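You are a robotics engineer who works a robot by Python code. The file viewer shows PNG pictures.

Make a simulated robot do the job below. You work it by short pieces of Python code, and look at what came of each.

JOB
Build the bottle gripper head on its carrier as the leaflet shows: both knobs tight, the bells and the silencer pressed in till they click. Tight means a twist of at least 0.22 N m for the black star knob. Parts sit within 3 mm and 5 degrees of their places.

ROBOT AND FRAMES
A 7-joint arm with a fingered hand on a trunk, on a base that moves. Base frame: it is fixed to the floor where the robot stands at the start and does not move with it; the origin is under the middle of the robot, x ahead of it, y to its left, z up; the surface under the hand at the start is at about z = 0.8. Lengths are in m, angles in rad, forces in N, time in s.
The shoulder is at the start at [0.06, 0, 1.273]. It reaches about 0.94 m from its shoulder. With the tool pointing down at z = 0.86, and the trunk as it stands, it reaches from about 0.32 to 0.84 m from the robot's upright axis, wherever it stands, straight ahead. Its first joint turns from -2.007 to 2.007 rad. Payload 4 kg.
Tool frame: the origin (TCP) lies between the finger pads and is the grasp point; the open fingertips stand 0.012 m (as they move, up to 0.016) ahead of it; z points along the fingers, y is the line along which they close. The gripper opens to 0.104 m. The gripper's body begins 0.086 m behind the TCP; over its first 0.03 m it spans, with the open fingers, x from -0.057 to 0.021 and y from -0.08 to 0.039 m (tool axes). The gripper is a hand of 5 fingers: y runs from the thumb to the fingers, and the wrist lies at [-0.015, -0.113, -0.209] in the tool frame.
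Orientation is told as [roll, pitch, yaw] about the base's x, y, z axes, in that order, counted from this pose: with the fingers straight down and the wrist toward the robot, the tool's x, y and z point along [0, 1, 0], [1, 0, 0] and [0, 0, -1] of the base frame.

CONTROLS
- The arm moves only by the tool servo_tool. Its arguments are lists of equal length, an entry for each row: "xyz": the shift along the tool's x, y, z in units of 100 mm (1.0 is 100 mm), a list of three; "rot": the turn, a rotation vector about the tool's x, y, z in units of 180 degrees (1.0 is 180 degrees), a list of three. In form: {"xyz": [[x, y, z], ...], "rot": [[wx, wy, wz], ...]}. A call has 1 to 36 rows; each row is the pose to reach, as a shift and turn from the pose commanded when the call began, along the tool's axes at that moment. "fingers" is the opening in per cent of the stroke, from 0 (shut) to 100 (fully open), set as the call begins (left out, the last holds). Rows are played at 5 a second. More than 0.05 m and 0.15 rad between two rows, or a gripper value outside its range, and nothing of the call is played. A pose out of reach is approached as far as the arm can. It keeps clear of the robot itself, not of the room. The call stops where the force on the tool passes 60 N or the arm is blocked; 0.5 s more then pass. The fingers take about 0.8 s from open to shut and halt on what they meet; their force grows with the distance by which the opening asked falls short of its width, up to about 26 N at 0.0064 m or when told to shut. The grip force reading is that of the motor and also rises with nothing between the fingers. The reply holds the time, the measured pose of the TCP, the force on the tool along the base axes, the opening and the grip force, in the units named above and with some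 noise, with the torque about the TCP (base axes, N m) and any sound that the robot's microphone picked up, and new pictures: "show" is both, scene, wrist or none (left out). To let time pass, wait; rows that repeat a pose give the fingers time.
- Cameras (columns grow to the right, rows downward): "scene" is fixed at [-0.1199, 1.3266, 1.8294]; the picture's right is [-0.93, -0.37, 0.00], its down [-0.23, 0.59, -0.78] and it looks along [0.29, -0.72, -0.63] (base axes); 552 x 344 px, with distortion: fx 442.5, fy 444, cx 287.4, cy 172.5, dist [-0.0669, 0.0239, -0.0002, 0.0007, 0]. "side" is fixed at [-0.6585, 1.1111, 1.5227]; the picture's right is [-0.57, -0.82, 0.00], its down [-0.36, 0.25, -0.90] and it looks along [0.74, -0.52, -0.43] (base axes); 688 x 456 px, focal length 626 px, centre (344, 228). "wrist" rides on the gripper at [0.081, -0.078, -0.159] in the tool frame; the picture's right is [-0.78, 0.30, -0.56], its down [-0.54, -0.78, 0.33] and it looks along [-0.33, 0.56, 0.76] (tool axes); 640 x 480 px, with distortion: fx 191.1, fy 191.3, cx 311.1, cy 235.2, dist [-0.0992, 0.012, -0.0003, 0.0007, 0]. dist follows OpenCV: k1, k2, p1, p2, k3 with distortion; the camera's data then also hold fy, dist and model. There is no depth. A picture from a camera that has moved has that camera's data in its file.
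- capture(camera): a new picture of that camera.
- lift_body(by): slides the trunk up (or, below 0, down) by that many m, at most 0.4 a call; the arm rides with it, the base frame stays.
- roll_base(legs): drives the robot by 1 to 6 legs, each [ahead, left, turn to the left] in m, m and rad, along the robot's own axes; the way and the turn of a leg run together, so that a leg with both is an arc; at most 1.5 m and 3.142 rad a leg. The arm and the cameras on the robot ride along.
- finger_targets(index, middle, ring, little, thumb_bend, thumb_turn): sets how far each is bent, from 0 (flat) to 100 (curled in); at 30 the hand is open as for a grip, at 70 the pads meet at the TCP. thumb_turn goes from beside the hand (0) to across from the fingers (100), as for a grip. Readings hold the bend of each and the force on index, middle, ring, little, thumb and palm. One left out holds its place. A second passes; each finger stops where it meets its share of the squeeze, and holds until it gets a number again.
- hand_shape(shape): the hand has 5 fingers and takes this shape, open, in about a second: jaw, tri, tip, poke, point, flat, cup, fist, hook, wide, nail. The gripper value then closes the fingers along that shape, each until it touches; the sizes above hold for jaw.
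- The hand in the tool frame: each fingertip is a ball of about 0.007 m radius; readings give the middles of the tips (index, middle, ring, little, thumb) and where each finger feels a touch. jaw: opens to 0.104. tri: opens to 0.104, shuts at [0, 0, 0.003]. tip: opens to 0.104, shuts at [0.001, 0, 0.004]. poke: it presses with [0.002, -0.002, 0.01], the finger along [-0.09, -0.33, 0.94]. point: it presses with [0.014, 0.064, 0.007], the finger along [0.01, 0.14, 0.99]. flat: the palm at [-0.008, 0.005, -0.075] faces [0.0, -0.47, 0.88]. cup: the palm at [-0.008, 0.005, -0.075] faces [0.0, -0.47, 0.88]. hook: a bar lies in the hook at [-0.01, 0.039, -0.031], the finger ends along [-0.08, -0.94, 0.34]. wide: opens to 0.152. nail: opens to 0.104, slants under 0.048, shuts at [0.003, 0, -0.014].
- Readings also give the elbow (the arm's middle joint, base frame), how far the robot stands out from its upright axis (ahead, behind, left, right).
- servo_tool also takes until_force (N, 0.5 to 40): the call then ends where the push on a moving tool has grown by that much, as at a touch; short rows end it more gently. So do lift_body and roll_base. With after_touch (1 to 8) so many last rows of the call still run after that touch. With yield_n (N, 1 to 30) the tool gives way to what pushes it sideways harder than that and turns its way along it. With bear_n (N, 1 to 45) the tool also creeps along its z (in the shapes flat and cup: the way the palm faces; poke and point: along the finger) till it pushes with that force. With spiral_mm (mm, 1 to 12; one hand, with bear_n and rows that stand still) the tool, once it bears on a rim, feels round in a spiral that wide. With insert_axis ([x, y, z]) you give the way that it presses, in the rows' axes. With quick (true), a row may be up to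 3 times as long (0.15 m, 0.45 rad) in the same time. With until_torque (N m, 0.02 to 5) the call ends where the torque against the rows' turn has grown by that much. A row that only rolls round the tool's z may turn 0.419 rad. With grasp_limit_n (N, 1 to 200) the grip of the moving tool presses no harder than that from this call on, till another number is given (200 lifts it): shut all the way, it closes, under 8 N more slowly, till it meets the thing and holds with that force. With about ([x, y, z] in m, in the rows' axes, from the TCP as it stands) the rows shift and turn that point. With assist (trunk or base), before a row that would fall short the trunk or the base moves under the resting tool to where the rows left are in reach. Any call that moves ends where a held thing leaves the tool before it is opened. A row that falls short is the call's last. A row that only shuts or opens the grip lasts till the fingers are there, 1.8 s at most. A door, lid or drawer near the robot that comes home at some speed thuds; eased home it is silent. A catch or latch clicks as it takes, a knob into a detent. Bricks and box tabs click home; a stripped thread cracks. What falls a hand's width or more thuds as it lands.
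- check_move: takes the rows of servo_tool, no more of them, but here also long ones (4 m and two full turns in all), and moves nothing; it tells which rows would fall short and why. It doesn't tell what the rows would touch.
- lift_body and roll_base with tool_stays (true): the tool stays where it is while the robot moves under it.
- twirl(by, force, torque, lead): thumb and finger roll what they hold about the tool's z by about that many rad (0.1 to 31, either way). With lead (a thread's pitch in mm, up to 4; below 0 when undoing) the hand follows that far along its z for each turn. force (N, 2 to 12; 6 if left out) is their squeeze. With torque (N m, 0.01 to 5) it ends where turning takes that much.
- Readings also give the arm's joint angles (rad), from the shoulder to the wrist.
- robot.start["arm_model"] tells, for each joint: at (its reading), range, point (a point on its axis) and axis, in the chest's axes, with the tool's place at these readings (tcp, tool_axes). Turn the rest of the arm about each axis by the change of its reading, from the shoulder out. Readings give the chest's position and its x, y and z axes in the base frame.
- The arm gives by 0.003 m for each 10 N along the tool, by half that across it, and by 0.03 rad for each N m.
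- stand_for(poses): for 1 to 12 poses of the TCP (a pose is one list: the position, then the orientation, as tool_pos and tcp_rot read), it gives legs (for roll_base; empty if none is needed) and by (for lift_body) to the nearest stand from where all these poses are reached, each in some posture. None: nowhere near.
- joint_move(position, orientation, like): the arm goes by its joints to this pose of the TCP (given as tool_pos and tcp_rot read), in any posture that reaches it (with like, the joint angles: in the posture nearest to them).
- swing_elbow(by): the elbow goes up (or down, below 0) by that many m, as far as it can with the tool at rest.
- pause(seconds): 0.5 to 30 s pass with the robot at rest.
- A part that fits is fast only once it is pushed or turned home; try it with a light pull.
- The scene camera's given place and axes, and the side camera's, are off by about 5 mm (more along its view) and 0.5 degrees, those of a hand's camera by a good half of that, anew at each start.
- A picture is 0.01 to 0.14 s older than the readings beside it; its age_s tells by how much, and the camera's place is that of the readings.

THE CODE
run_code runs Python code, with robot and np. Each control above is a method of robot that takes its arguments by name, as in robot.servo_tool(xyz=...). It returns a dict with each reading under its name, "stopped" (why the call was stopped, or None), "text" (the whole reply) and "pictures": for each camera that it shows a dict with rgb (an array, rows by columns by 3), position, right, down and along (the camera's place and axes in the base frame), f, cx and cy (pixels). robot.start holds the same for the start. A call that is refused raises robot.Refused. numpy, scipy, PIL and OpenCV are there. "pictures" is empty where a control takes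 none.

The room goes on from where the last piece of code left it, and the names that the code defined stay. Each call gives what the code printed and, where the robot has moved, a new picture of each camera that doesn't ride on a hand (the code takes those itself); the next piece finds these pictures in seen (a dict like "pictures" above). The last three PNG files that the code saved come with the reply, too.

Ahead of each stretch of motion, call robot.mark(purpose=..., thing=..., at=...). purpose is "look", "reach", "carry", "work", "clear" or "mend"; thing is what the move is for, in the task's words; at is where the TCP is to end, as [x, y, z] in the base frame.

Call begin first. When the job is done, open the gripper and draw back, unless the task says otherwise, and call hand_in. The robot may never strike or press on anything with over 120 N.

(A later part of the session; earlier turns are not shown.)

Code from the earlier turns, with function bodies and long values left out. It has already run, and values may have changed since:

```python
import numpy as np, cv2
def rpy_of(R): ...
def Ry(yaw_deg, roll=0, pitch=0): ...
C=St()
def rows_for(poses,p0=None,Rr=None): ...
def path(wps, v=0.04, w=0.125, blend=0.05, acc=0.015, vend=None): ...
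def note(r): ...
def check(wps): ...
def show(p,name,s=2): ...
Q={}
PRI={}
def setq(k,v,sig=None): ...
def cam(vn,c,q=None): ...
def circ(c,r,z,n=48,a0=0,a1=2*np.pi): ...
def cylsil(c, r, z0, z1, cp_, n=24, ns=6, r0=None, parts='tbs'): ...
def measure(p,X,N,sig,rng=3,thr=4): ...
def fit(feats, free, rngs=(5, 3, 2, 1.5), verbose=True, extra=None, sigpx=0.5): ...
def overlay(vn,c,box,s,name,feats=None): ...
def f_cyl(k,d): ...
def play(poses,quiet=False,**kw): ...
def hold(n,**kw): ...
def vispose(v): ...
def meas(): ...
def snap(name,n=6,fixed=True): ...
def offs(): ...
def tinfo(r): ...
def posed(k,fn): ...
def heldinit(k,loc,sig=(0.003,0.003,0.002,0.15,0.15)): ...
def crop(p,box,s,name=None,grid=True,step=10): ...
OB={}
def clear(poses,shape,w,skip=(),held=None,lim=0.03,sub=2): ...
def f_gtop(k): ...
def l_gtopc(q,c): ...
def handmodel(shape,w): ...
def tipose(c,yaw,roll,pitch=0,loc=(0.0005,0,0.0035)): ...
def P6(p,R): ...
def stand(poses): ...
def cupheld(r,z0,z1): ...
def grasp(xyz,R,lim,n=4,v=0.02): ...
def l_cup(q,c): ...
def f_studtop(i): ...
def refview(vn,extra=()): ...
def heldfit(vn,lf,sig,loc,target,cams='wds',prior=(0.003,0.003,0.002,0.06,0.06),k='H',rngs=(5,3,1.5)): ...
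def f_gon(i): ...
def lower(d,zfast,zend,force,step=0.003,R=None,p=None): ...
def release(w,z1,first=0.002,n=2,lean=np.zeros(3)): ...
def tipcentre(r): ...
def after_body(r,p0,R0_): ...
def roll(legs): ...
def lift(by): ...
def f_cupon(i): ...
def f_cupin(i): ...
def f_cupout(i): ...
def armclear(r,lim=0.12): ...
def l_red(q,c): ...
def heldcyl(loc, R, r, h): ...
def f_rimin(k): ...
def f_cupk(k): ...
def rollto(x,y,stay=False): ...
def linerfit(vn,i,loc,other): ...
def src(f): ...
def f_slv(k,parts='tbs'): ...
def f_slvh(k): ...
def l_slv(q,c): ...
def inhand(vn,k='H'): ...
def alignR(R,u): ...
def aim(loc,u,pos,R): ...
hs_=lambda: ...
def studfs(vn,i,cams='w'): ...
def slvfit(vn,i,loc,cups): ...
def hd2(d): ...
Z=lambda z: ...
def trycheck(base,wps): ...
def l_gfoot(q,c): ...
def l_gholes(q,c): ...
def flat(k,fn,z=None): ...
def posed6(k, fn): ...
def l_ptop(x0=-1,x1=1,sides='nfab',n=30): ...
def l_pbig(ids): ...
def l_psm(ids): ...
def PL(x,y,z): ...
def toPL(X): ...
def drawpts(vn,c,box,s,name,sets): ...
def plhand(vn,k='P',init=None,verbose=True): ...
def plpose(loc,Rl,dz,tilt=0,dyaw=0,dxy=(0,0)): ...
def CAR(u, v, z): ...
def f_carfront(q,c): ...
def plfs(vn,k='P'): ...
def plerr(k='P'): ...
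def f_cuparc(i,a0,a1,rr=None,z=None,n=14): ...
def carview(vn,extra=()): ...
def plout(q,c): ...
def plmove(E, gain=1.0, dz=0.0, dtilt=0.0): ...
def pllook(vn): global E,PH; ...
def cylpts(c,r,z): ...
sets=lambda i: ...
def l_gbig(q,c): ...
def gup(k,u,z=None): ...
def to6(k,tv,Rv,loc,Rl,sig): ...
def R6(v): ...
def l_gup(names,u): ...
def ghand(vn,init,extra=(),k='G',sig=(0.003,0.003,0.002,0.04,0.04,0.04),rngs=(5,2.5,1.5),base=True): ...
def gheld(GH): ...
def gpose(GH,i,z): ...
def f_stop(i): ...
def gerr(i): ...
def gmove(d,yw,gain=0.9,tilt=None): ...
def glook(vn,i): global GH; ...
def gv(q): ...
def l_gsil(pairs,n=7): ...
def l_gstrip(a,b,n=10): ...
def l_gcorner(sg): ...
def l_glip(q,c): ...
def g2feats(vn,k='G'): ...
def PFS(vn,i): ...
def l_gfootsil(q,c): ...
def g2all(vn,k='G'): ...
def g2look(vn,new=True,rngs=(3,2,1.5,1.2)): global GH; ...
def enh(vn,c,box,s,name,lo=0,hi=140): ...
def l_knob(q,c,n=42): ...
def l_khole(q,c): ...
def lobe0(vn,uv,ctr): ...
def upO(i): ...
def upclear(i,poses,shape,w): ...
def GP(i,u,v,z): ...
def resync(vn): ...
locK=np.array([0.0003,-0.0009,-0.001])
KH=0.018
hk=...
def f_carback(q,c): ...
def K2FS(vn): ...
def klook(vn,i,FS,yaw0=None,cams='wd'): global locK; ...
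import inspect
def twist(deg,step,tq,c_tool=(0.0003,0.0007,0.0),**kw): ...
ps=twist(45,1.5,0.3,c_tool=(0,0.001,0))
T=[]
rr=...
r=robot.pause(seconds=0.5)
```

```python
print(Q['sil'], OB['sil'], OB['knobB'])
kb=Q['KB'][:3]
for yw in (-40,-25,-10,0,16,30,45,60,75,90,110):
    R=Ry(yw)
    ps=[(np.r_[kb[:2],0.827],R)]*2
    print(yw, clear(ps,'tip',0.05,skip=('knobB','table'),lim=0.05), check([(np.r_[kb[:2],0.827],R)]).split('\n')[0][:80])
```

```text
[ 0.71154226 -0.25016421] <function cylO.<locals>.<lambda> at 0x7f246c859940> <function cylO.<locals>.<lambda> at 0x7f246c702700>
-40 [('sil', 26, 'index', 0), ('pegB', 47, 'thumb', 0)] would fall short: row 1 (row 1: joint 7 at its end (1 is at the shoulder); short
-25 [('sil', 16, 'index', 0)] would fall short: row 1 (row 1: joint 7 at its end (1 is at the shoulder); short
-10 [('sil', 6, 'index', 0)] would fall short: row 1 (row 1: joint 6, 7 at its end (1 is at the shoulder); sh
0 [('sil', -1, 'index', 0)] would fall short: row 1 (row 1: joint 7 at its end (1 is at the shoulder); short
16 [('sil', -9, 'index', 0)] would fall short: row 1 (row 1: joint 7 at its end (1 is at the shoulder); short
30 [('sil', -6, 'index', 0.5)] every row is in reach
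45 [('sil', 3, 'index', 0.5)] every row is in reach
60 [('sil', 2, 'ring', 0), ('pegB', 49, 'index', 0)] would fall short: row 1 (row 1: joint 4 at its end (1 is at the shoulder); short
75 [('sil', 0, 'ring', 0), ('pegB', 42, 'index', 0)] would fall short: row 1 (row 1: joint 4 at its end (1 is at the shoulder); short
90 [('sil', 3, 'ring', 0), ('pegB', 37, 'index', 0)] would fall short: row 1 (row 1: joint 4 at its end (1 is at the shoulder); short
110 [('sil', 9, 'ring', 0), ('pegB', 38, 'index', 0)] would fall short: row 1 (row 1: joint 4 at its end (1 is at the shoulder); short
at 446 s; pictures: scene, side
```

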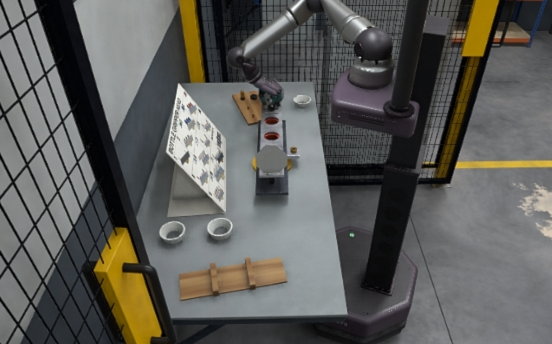

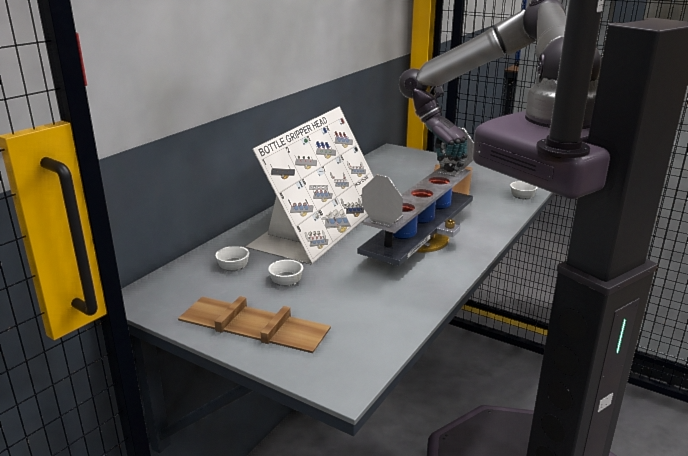

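```python
yB=-32
wps=[(np.r_[C.p[:2],1.075],Ry(200)),(np.array([0.50,-0.09,1.09]),Ry(150)),(np.array([0.55,-0.17,1.08]),Ry(90)),(np.array([0.61,-0.235,1.0]),Ry(25)),(np.r_[kb[:2],0.90],Ry(yB)),(np.r_[kb[:2],0.86],Ry(yB))]
print(check(wps+[(np.r_[kb[:2],0.827],Ry(yB))]).split('\n')[0])
ps=path(wps,v=0.04,w=0.14)
print(len(ps)); print(clear(ps,'tip',0.05,lim=0.06))
print(upclear(2,ps,'tip',0.046))
```

```text
would fall short: row 5 (row 5: joint 4 at its end (1 is at the shoulder); short by 0.089 m and 3.805 rad; another posture of the arm reaches the last pose; with assist the robot looks for a place from which the rows are in reach)
35
[('stud2', 19, 'index', 0), ('gd2', 20, 'palm', 0), ('up2', 22, 'palm', 0), ('sil', 24, 'index', 34), ('plate', 24, 'index', 0), ('knobB', 24, 'index', 34), ('slv2', 38, 'index', 0), ('table', 48, 'index', 34), ('cup3', 49, 'index', 0)]
(22, 'palm')
at 446 s; pictures: scene, side
```

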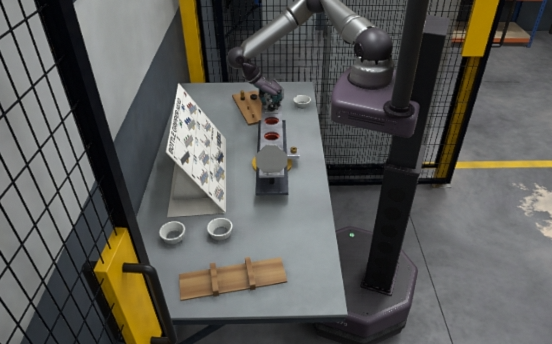

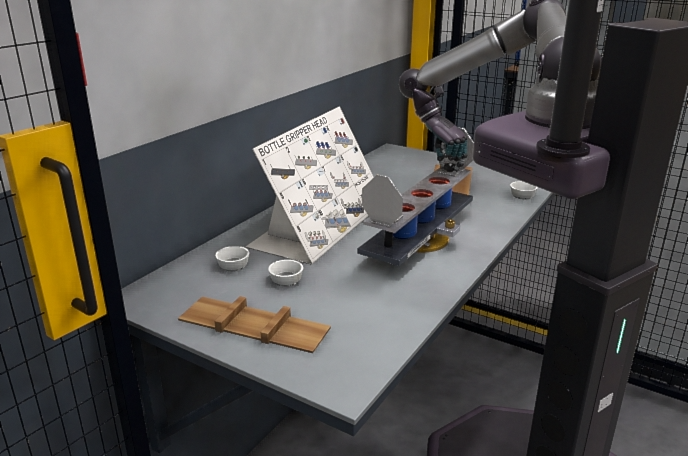

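```python
o=rows_for(wps); print(type(o), o if not isinstance(o,dict) else o.keys())
```

```text
<class 'tuple'> ([[0.003089024438213356, 0.0038177695590115783, -1.2859871648912407], [0.633226716539221, -0.010856834700654707, -1.4345181922780792], [1.5594336441413652, -0.1891785133497605, -1.3328220459127307], [2.3800892935128157, -0.5169234158243986, -0.5318179360252635], [2.9166247217800976, -0.9311536554910427, 0.4682484040063271], [2.9156639028859126, -0.9323411453278225, 0.8682454873643692]], [[0.0009374179370310547, -0.0007738767555541203, 0.006268138754885469], [0.0005402745460908384, -0.0011348014748094452, 0.2840455695277495], [-0.00011316223836207411, -0.0014248065731959456, 0.6173783986819573], [-0.0011260996978272244, -0.0014921585428869532, 0.97848862208883], [0.0013696362545371672, 0.0006229941163325428, -0.7048419389134424], [0.0013696362545371672, 0.0006229941163325428, -0.7048419389134424]])
at 446 s; pictures: none, as the robot has not moved
```

```python
_rows_for=rows_for
def rows_for(poses,p0=None,Rr=None):
    xyz,rot=_rows_for(poses,p0,Rr)
    out=[];prev=np.zeros(3)
    for v in rot:
        v=np.array(v);n=np.linalg.norm(v)
        if n>1e-6:
            alt=v*(n-2)/n
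            if np.linalg.norm(alt-prev)<np.linalg.norm(v-prev): v=alt
        out.append(v.tolist());prev=v
    return xyz,out
print(check(wps+[(np.r_[kb[:2],0.827],Ry(yB))]).split('\n')[0])
print(check(ps).split('\n')[0])
```

```text
every row is in reach
every row is in reach
at 446 s; pictures: scene, side
```

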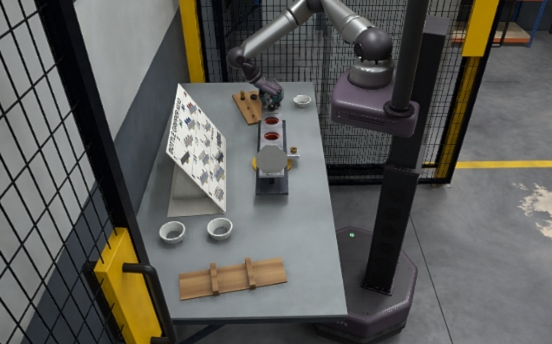

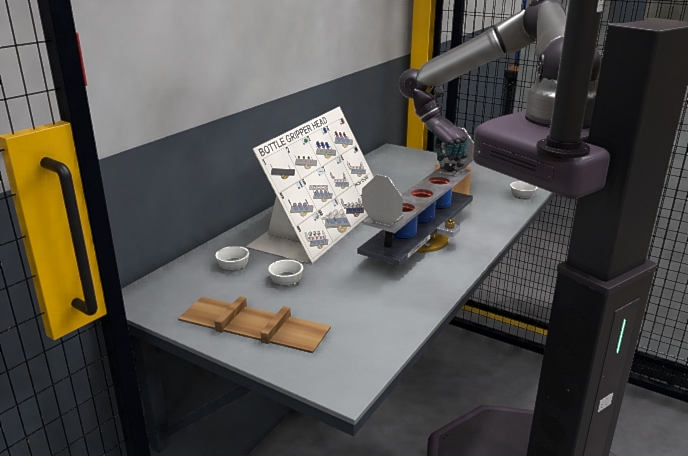

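```python
robot.mark(purpose='clear',thing='black star knob (right stud)',at=[0.476,-0.032,1.06])
ps=[(C.p.copy(),C.R.copy())]*2+path([(np.r_[C.p[:2],1.06],Ry(200))],v=0.04,vend=0.02)
r=play(ps,fingers=46)
snap('v104')
robot.mark(purpose='reach',thing='second black star knob',at=[float(kb[0]),float(kb[1]),0.827])
wps=[(np.array([0.50,-0.09,1.09]),Ry(150)),(np.array([0.55,-0.17,1.08]),Ry(90)),(np.array([0.61,-0.235,1.0]),Ry(25)),(np.r_[kb[:2],0.90],Ry(yB)),(np.r_[kb[:2],0.855],Ry(yB))]
ps=path(wps,v=0.04,w=0.14)
print(len(ps), clear(ps,'tip',0.05,lim=0.04))
r=play(ps,fingers=50)
snap('v105')
show(cam('v105','w'),'w.png')
```

```text
t 448.8 pos [0.4718, -0.0345, 1.0603] cam [0.4708, -0.035, 1.0611] rot [0.0, -0.003, -2.797] F [-1.1, -1.1, 0.1] T [0.0, -0.02, 0.0] w 0.0487 gf 0.1 [0.0, 0.1, 0.0, 0.0, 0.0, 0.0]  
32 [('knobB', 20, 'index', 31), ('sil', 23, 'index', 31), ('up2', 25, 'thumb', 2.5), ('gd2', 25, 'thumb', 1.5)]
t 455.8 pos [0.6651, -0.2733, 0.8546] cam [0.6635, -0.2737, 0.8544] rot [0.001, -0.002, -0.566] F [0.7, 0.3, -0.5] T [0.01, -0.04, -0.02] w 0.0516 gf 0.1 [0.0, 0.0, 0.0, 0.0, 0.0, 0.1]
at 456 s; pictures: scene, side, w.png
```

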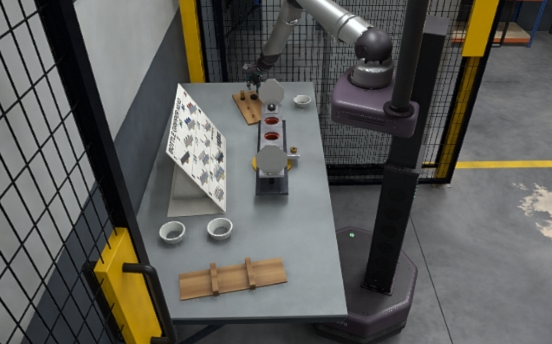

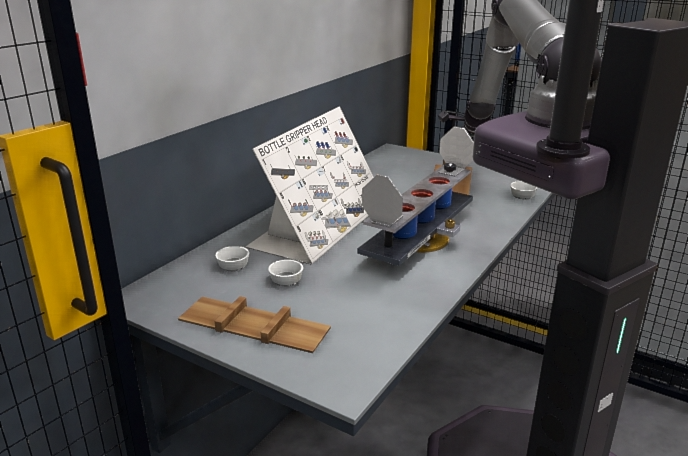

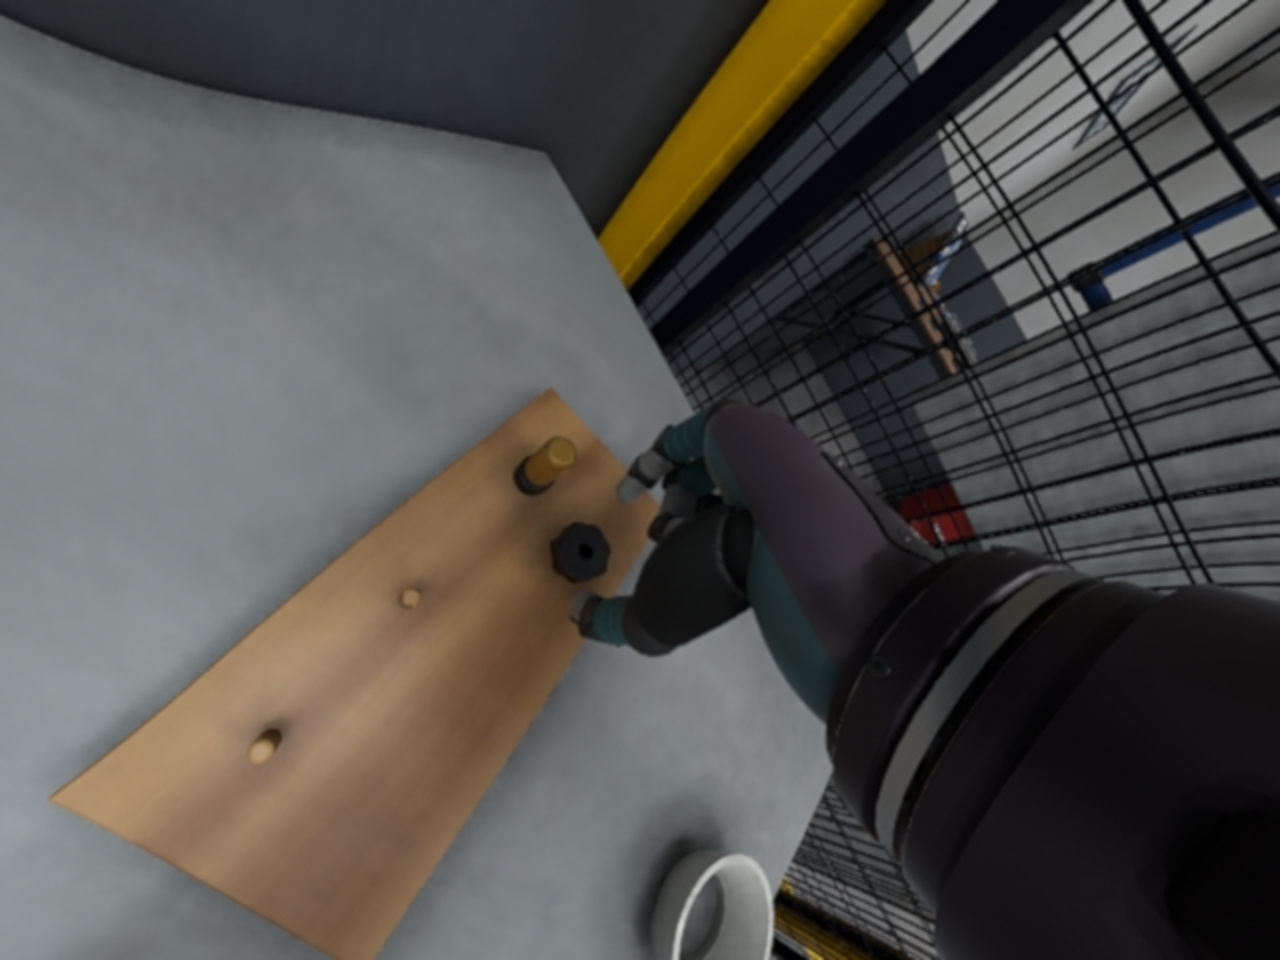

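```python
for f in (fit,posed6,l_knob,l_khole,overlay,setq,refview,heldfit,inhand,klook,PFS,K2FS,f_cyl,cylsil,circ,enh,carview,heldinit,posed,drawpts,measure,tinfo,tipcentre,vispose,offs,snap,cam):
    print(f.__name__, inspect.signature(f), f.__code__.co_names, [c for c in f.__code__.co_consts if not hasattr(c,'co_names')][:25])
print(KH, PRI.get('KB'))
p=cam('v105','w'); crop(p,(245,205,325,300),10,'a.png')
```

```text
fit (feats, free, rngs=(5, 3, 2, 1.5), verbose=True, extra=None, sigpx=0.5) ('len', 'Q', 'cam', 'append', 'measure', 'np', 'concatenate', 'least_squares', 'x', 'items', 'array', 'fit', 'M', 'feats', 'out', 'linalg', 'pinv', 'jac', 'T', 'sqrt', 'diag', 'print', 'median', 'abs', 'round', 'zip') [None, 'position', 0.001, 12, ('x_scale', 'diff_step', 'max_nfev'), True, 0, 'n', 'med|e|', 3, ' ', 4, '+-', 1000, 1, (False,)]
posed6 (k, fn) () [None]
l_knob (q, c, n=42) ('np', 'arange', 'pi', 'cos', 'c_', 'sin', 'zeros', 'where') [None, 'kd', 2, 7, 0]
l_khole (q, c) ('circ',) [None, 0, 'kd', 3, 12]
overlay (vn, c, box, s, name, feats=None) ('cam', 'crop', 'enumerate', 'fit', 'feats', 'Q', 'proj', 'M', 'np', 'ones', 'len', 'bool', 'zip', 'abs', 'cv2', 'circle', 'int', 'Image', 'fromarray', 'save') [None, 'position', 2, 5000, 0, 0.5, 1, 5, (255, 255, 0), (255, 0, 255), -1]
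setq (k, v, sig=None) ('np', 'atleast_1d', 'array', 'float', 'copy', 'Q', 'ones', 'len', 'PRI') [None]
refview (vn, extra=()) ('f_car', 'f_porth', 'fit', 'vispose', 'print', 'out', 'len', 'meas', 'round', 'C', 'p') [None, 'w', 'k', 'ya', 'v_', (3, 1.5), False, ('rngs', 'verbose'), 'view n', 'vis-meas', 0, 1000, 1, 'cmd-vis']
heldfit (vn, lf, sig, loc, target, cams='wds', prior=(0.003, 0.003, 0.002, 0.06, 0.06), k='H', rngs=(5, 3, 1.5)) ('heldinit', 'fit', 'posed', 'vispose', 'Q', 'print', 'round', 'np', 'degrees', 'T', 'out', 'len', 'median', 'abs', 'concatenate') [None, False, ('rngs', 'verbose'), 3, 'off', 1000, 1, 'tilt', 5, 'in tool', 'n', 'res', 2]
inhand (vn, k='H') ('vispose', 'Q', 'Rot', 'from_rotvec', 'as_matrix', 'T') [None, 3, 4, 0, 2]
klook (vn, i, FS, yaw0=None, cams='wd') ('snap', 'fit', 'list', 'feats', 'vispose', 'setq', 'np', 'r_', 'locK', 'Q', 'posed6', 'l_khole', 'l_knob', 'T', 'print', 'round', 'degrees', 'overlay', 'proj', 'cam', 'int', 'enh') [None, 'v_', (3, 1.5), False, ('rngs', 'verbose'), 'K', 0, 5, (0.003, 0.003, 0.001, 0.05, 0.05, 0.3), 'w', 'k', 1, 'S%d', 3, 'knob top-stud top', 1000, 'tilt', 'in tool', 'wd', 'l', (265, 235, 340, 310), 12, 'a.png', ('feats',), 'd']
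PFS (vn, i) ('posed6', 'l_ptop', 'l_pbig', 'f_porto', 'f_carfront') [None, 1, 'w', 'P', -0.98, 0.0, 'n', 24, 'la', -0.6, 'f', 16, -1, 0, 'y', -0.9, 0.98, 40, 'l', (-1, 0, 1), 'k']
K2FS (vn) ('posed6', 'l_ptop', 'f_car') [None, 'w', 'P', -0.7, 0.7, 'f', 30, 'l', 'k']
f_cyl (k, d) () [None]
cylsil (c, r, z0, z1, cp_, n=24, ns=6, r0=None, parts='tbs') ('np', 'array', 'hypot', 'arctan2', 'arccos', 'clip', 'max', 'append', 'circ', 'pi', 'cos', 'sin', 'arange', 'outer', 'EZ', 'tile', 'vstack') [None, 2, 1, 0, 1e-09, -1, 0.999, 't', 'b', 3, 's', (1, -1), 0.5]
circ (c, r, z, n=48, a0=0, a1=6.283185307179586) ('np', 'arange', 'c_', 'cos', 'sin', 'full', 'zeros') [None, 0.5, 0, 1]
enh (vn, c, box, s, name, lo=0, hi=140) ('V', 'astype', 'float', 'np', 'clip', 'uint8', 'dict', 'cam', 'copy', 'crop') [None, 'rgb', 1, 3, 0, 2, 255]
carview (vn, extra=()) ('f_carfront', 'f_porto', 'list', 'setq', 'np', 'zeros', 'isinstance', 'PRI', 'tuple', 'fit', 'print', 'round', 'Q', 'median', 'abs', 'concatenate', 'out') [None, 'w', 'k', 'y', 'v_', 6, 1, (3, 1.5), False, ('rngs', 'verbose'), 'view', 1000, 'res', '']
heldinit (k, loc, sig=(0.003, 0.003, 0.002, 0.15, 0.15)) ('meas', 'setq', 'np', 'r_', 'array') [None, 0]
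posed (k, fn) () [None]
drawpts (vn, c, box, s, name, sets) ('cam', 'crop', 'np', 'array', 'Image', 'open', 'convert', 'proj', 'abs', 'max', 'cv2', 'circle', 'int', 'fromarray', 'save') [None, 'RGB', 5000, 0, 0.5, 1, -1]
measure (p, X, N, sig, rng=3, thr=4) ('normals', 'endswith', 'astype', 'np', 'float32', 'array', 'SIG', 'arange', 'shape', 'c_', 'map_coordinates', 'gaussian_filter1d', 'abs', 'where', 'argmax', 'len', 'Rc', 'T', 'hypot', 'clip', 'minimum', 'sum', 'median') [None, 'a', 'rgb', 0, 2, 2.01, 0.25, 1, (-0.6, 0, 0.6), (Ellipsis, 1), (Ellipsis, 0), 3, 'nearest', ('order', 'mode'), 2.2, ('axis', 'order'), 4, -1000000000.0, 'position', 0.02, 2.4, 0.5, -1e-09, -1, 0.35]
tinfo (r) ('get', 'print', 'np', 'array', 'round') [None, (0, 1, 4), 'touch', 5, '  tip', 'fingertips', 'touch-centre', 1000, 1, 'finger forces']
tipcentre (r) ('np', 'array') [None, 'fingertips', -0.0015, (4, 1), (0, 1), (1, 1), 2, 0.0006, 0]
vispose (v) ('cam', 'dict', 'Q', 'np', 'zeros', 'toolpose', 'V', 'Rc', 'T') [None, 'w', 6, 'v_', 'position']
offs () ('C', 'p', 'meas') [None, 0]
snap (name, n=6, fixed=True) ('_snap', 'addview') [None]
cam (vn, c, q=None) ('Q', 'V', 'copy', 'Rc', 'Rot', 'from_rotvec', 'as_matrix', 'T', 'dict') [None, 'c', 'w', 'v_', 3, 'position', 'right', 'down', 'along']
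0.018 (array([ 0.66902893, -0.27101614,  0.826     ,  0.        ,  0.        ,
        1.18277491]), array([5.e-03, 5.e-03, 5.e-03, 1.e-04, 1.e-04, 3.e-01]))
at 456 s; pictures: a.png
```

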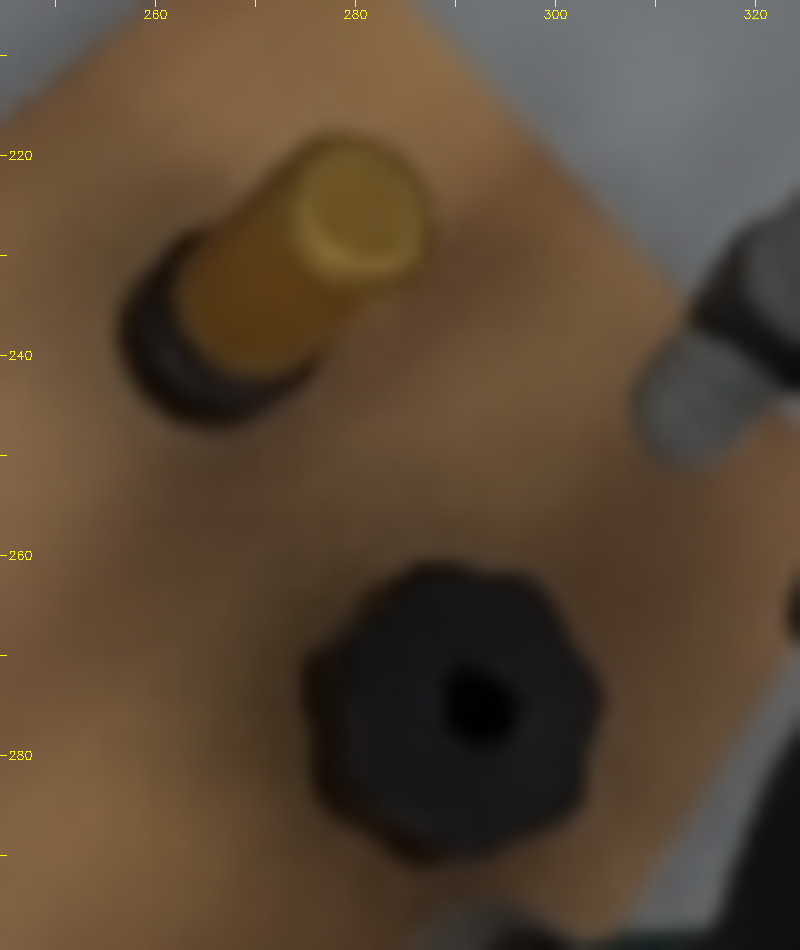

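```python
q0=Q['KB'].copy()
best=None
for l0 in np.linspace(0,2*np.pi/7,6,endpoint=False):
    setq('KB',np.r_[q0[:2],0.828,0,0,l0],(0.005,0.005,0.001,1e-4,1e-4,0.3))
    fit([('v105','w',posed6('KB',l_knob),'l'),('v105','w',posed6('KB',l_khole),'k')],['KB'],rngs=(4,2,1.5),verbose=False)
    e=np.median(np.abs(np.concatenate(fit.out)))
    print(round(l0,2),np.round(Q['KB'],4),round(e,3))
    if best is None or e<best[0]: best=(e,Q['KB'].copy())
setq('KB',best[1],(0.005,0.005,0.001,1e-4,1e-4,0.3))
fit([('v105','w',posed6('KB',l_knob),'l'),('v105','w',posed6('KB',l_khole),'k')],['KB'],rngs=(2,1.5))
overlay('v105','w',(260,245,320,300),14,'a.png')
pv,Rv=vispose('v105'); print(pv, Rv.T@(Q['KB'][:3]-pv), C.p, meas()[0], Q['v_v105'] if 'v_v105' in Q else None, Q['kd'])
```

```text
0.0 [ 6.645e-01 -2.733e-01  8.281e-01 -0.000e+00  0.000e+00  8.000e-04] 0.164
0.15 [ 0.6645 -0.2733  0.8281 -0.      0.      0.1509] 0.185
0.3 [ 0.6644 -0.2733  0.8281 -0.      0.      0.3026] 0.153
0.45 [ 0.6644 -0.2733  0.8281 -0.      0.      0.4244] 0.178
0.6 [ 0.6645 -0.2733  0.8281 -0.      0.      0.5968] 0.191
0.75 [ 0.6645 -0.2733  0.8281 -0.      0.      0.7525] 0.202
n 12 med|e| 0.171
  KB [ 0.6644 -0.2733  0.8281 -0.      0.      0.3026] +- [3.e-01 6.e-01 1.e+00 1.e-01 1.e-01 3.e+02]
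[ 0.66460946 -0.27342983  0.85455547] [ 7.38560657e-07 -2.83413302e-04  2.64807293e-02] [ 0.66778785 -0.27044659  0.855     ] [ 0.66461001 -0.27342929  0.85455266] [-2.54242792e-04 -1.03909428e-03  5.93227366e-05  4.37252173e-04
 -5.10360659e-04  6.38027779e-04] [0.01594292 0.00064385 0.01097902 0.00416516]
at 456 s; pictures: a.png
```

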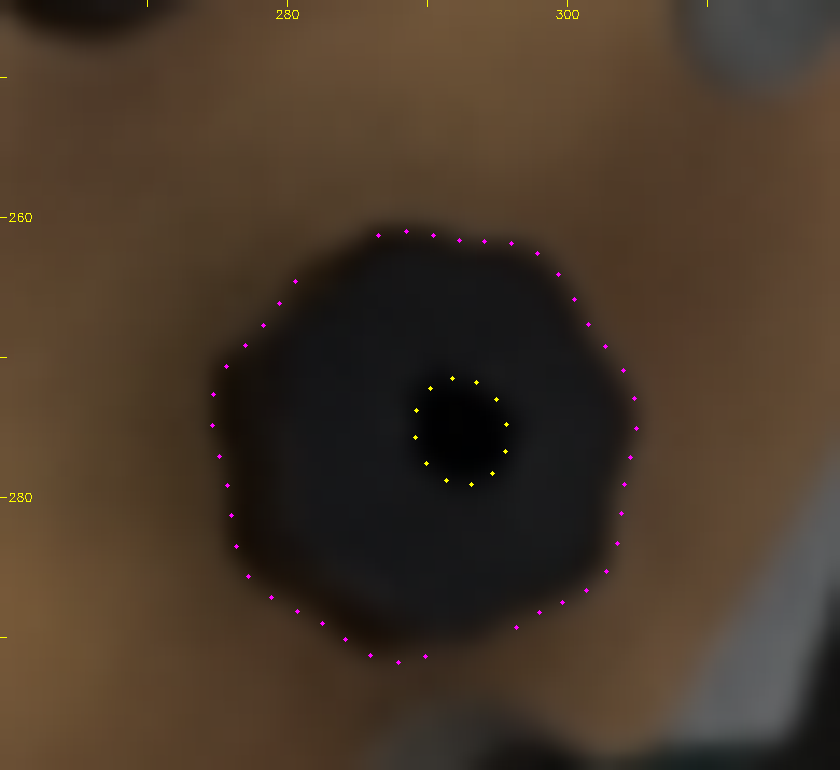

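```python
RKB=Ry(-34.3)
r=grasp(np.r_[Q['KB'][:2],0.827],RKB,9)
snap('v106')
p=cam('v106','w'); crop(p,(265,225,340,310),12,'a.png')
```

```text
t 459.2 pos [0.665, -0.2725, 0.8261] cam [0.6642, -0.2726, 0.8261] rot [0.0, 0.001, -0.608] F [0.1, 0.2, -0.2] T [0.02, 0.02, 0.01] w 0.0288 gf 9.3 [8.2, 0.1, 0.0, 0.0, 7.7, 0.1]  
    ['mean force: [-0.02, -0.13, 0.05]', 'touch: [[-0.0006, 0.0148, 0.0036], -, -, -, [0.0022, -0.0178, 0.003]]']
  tip 0 [-0.0009, 0.0204, 0.0041] touch-centre [ 0.3 -5.6 -0.5] 8.2
  tip 4 [-0.0002, -0.0226, 0.0034] touch-centre [ 2.4  4.8 -0.4] 7.7
at 459 s; pictures: scene, side, a.png
```

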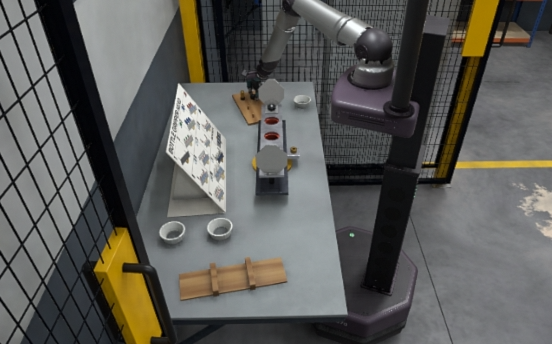

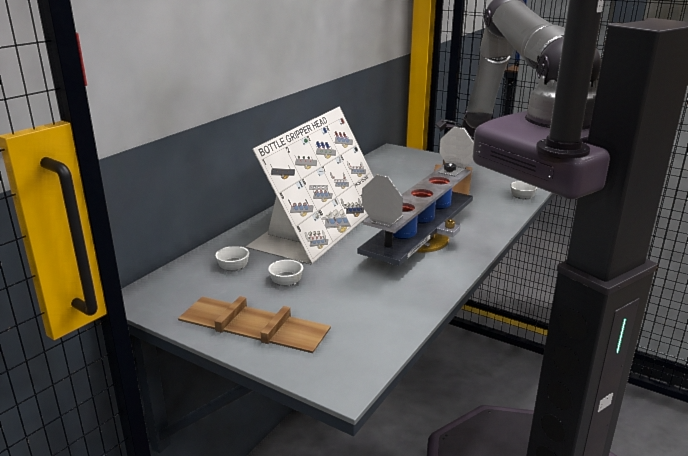

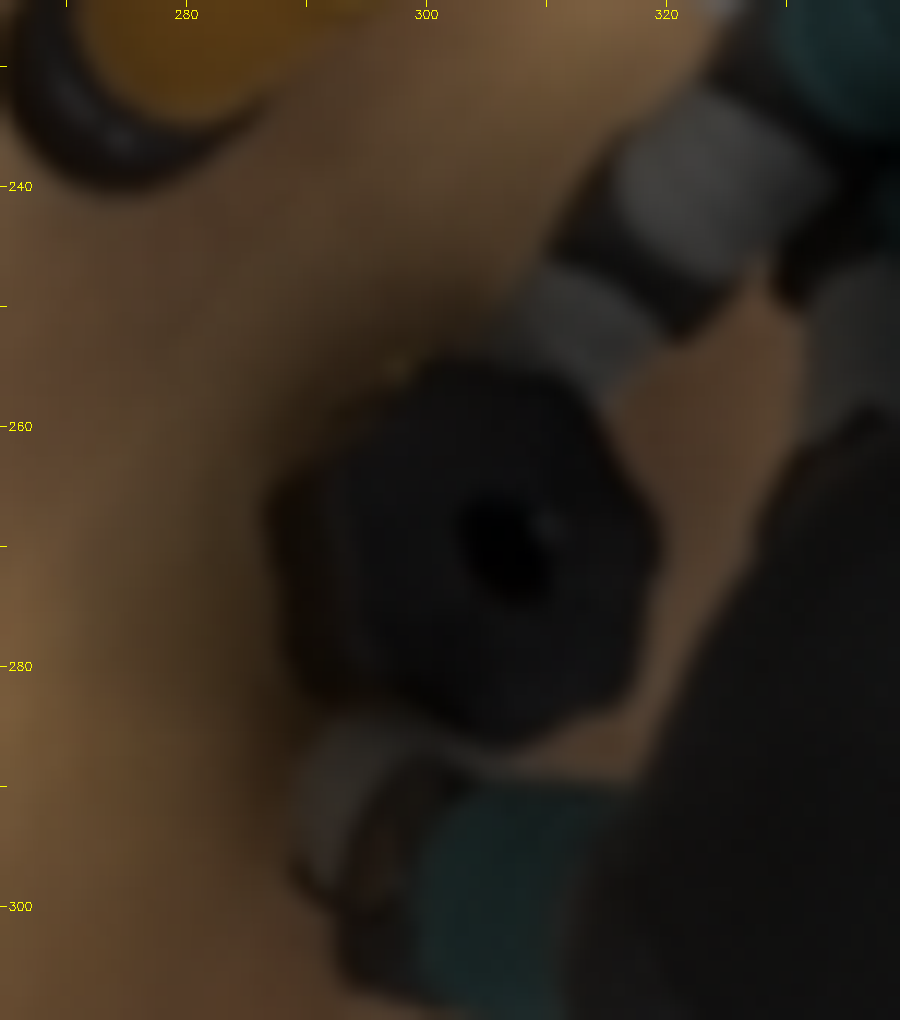

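```python
pv,Rv=vispose('v106')
setq('K',np.r_[Q['KB'][:3],0,0,0.30],(0.003,0.003,0.001,0.03,0.03,0.2))
fit([('v106','w',posed6('K',l_knob),'ka'),('v106','w',posed6('K',l_khole),'ka')],['K'],rngs=(2,1.5))
overlay('v106','w',(270,235,335,300),14,'a.png')
locK=Rv.T@(Q['K'][:3]-pv); print('locK',locK*1000, 'lobe rel',np.degrees(Q['K'][5])+34.3)
resync('v106')
S1=Q['S1'][:3]; print(S1)
R1=Ry(20)
pS=S1+np.array([0,0,0.018+0.008])-R1@locK
wps=[(np.r_[C.p[:2],0.875],C.R),(np.array([0.62,-0.20,1.02]),Ry(-25)),(np.array([0.54,-0.04,1.09]),Ry(-10)),(np.array([0.45,0.14,1.06]),Ry(12)),(pS+np.array([0.008,-0.018,0.04]),R1),(pS+np.array([0,0,0.012]),R1),(pS,R1)]
ps=path(wps,v=0.04,w=0.12,blend=0.04)
print(len(ps),check(wps).split('\n')[0])
print(clear(ps,'tip',0.03,held=hk,lim=0.06,skip=('knobB',)))
```

```text
n 50 med|e| 0.228
  K [ 0.6649 -0.2724  0.828   0.0068 -0.0084  0.3039] +- [  0.2   0.5   0.7  21.8  22.5 186.6]
locK [ 0.16881706  0.03945056 -1.91140797] lobe rel 51.71074574571807
[0.34390004 0.27967263 0.9535    ]
23 every row is in reach
[('stud1', 8, 'held', 22), ('gd1', 23, 'held', 22), ('up1', 23, 'held', 22), ('table', 24, 'held', 0), ('sil', 26, 'index', 0), ('gd2', 33, 'thumb', 9), ('plate', 35, 'held', 22), ('up2', 36, 'thumb', 9.5), ('slv1', 43, 'held', 22), ('cup1', 54, 'held', 22)]
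at 459 s; pictures: scene, side, a.png
```

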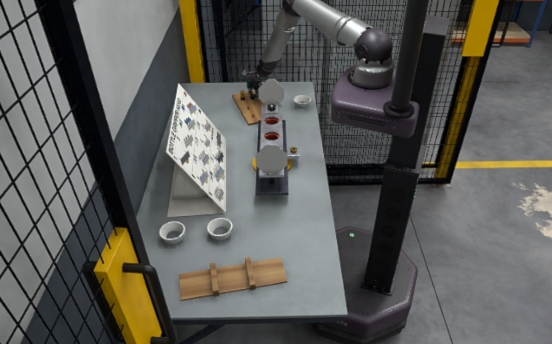

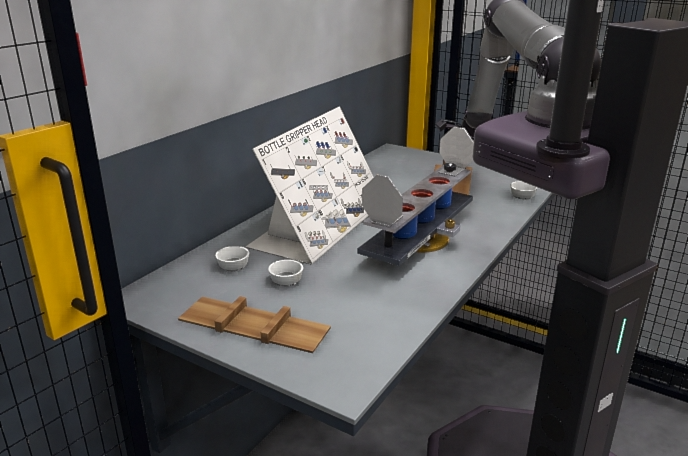

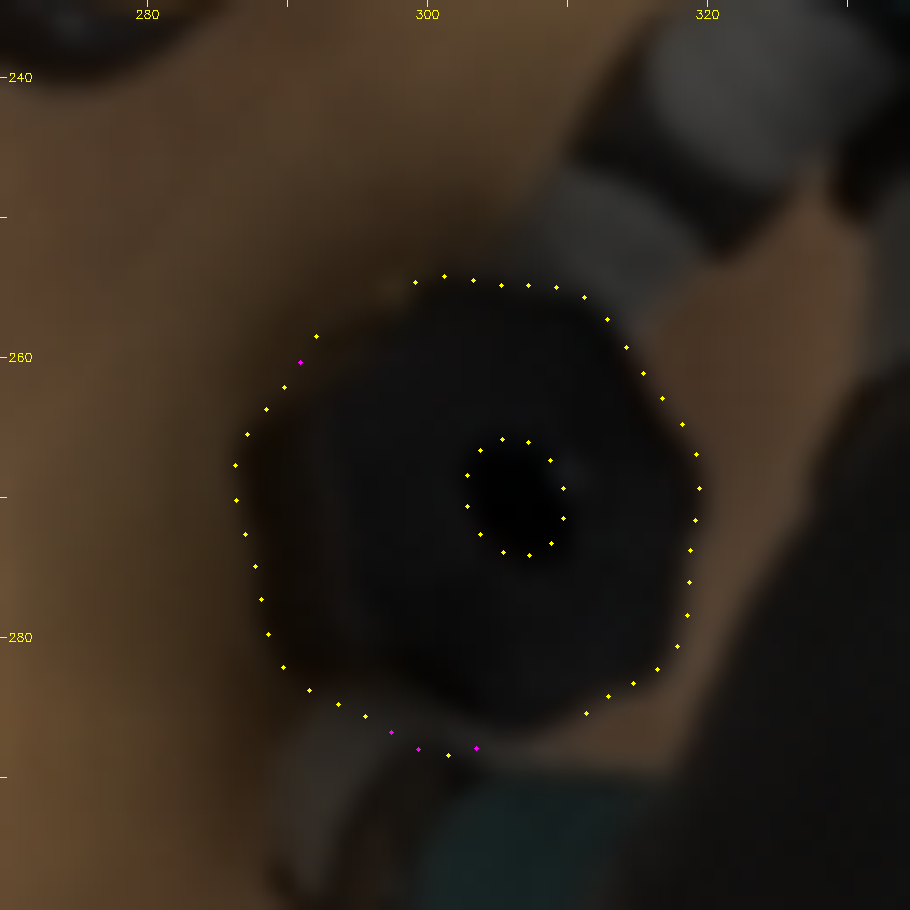

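```python
wps=[(np.r_[C.p[:2],0.885],C.R),(np.array([0.63,-0.21,1.04]),Ry(-25)),(np.array([0.55,-0.05,1.11]),Ry(-10)),(np.array([0.45,0.14,1.065]),Ry(12)),(pS+np.array([0.008,-0.018,0.04]),R1),(pS+np.array([0,0,0.012]),R1),(pS,R1)]
ps=path(wps,v=0.04,w=0.12,blend=0.04)
print(len(ps),check(wps).split('\n')[0])
print(clear(ps,'tip',0.03,held=hk,lim=0.06,skip=('knobB',)))
robot.mark(purpose='carry',thing='second black star knob',at=[float(S1[0]),float(S1[1]),0.952])
r=play(ps)
snap('v107')
show(cam('v107','w'),'w.png')
p=cam('v107','w'); crop(p,(255,225,345,320),10,'a.png')
```

```text
24 every row is in reach
[('stud1', 8, 'held', 23), ('gd1', 23, 'held', 23), ('up1', 23, 'held', 23), ('table', 23, 'held', 0), ('sil', 26, 'index', 0), ('plate', 35, 'held', 23), ('slv1', 43, 'held', 23), ('cup1', 54, 'held', 23), ('up2', 54, 'thumb', 10.5), ('gd2', 55, 'thumb', 9.5), ('pegB', 60, 'thumb', 0)]
t 465.2 pos [0.3425, 0.2796, 0.9787] cam [0.3406, 0.2798, 0.9788] rot [-0.001, 0.005, 0.348] F [0.4, 1.0, -1.0] T [0.03, 0.01, -0.02] w 0.0287 gf 9.0 [8.0, 0.0, 0.0, 0.1, 7.5, 0.0]  
    ['touch: [[0.0, 0.0153, 0.0034], -, -, -, [0.0014, -0.0181, 0.003]]']
at 465 s; pictures: scene, side, w.png, a.png
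```

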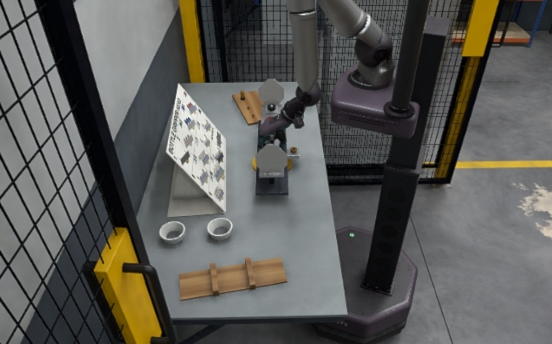

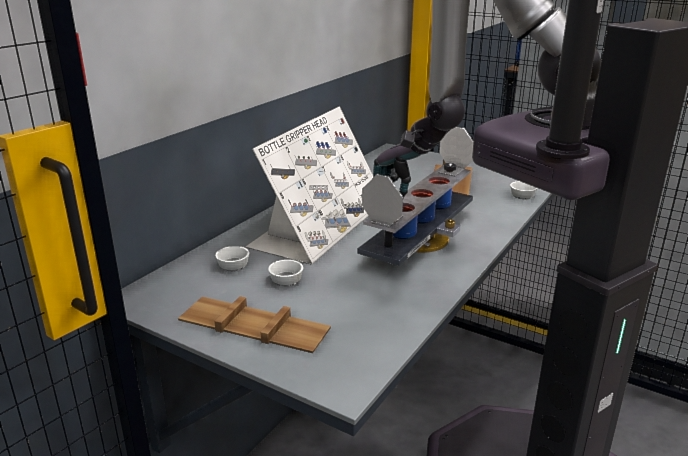

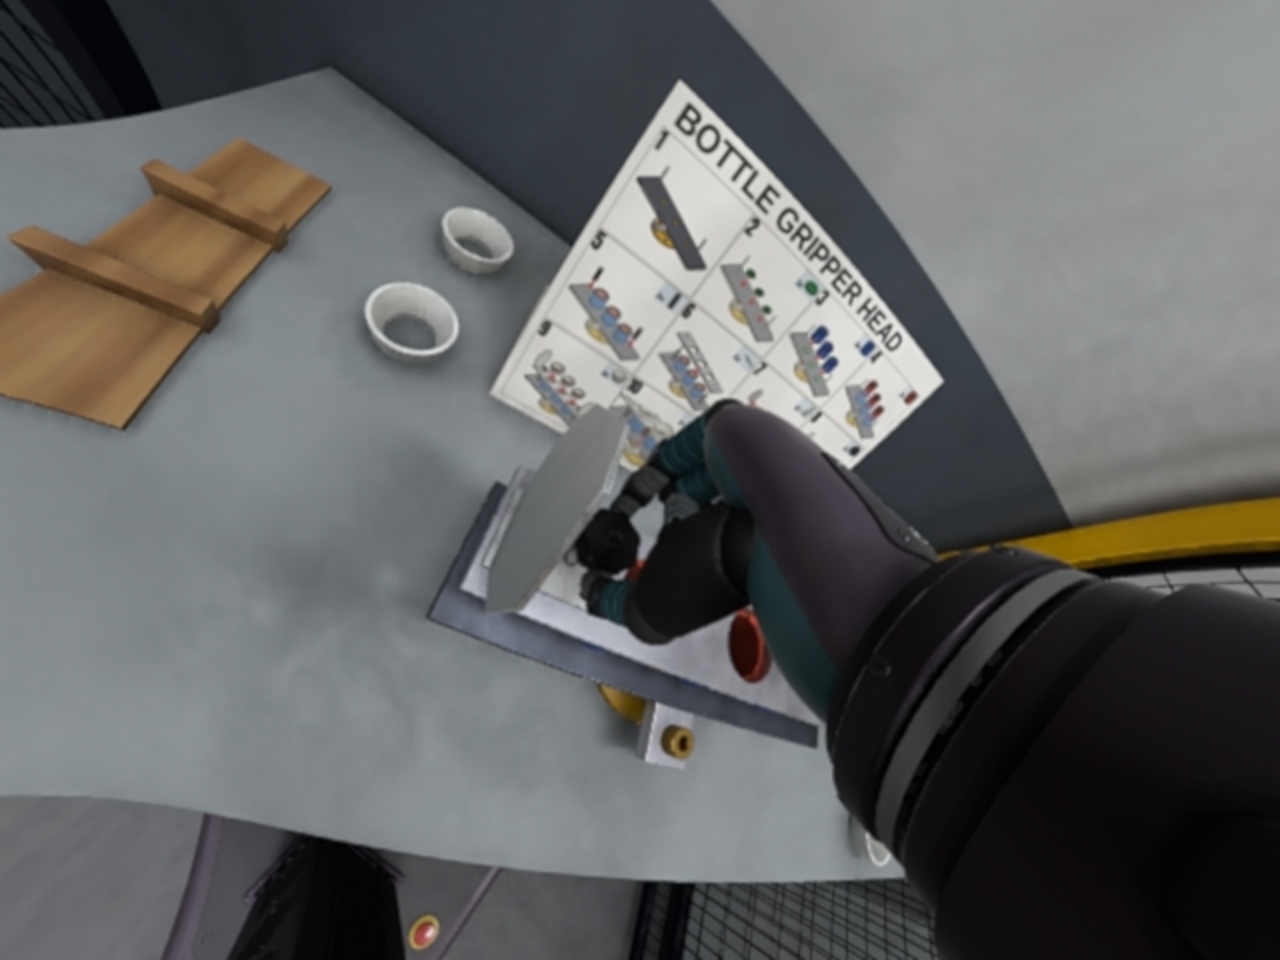

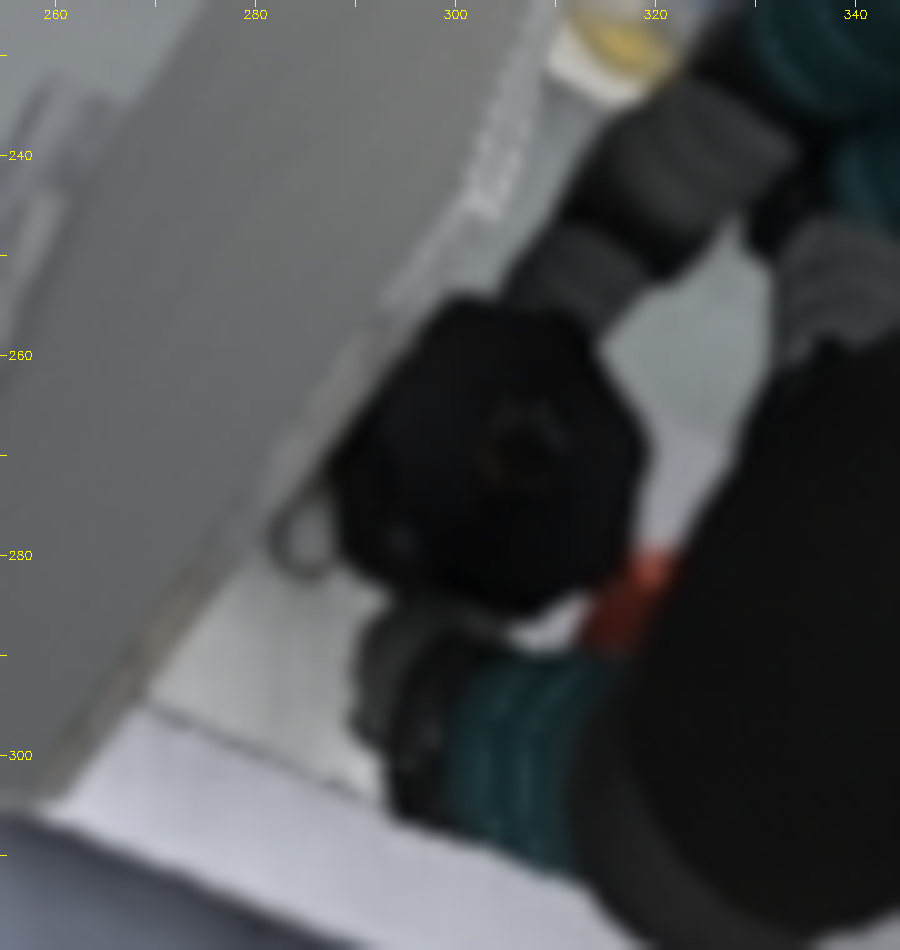

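```python
K1FS=lambda vn: PFS(vn,1)
d=klook('v107',1,K1FS,np.radians(20+51.7),cams='w')
print(Q['v_v107'], vispose('v107')[0], C.p, meas()[0])
overlay('v107','w',(200,220,420,400),5,'c.png',feats=K1FS('v107'))
```

```text
knob top-stud top [-1.3  2.3 27.1] tilt [-0.6  0.2] in tool [ 1.1  0.4 -2.1]
[ 4.08771052e-04 -1.68722151e-03  1.31276888e-03  3.96790359e-04
 -3.37111523e-04 -9.27106735e-05] [0.34258377 0.28072763 0.97853657] [0.34392071 0.27950051 0.97758859] [0.34192605 0.27964826 0.97872187]
at 465 s; pictures: a.png, b.png, c.png
```

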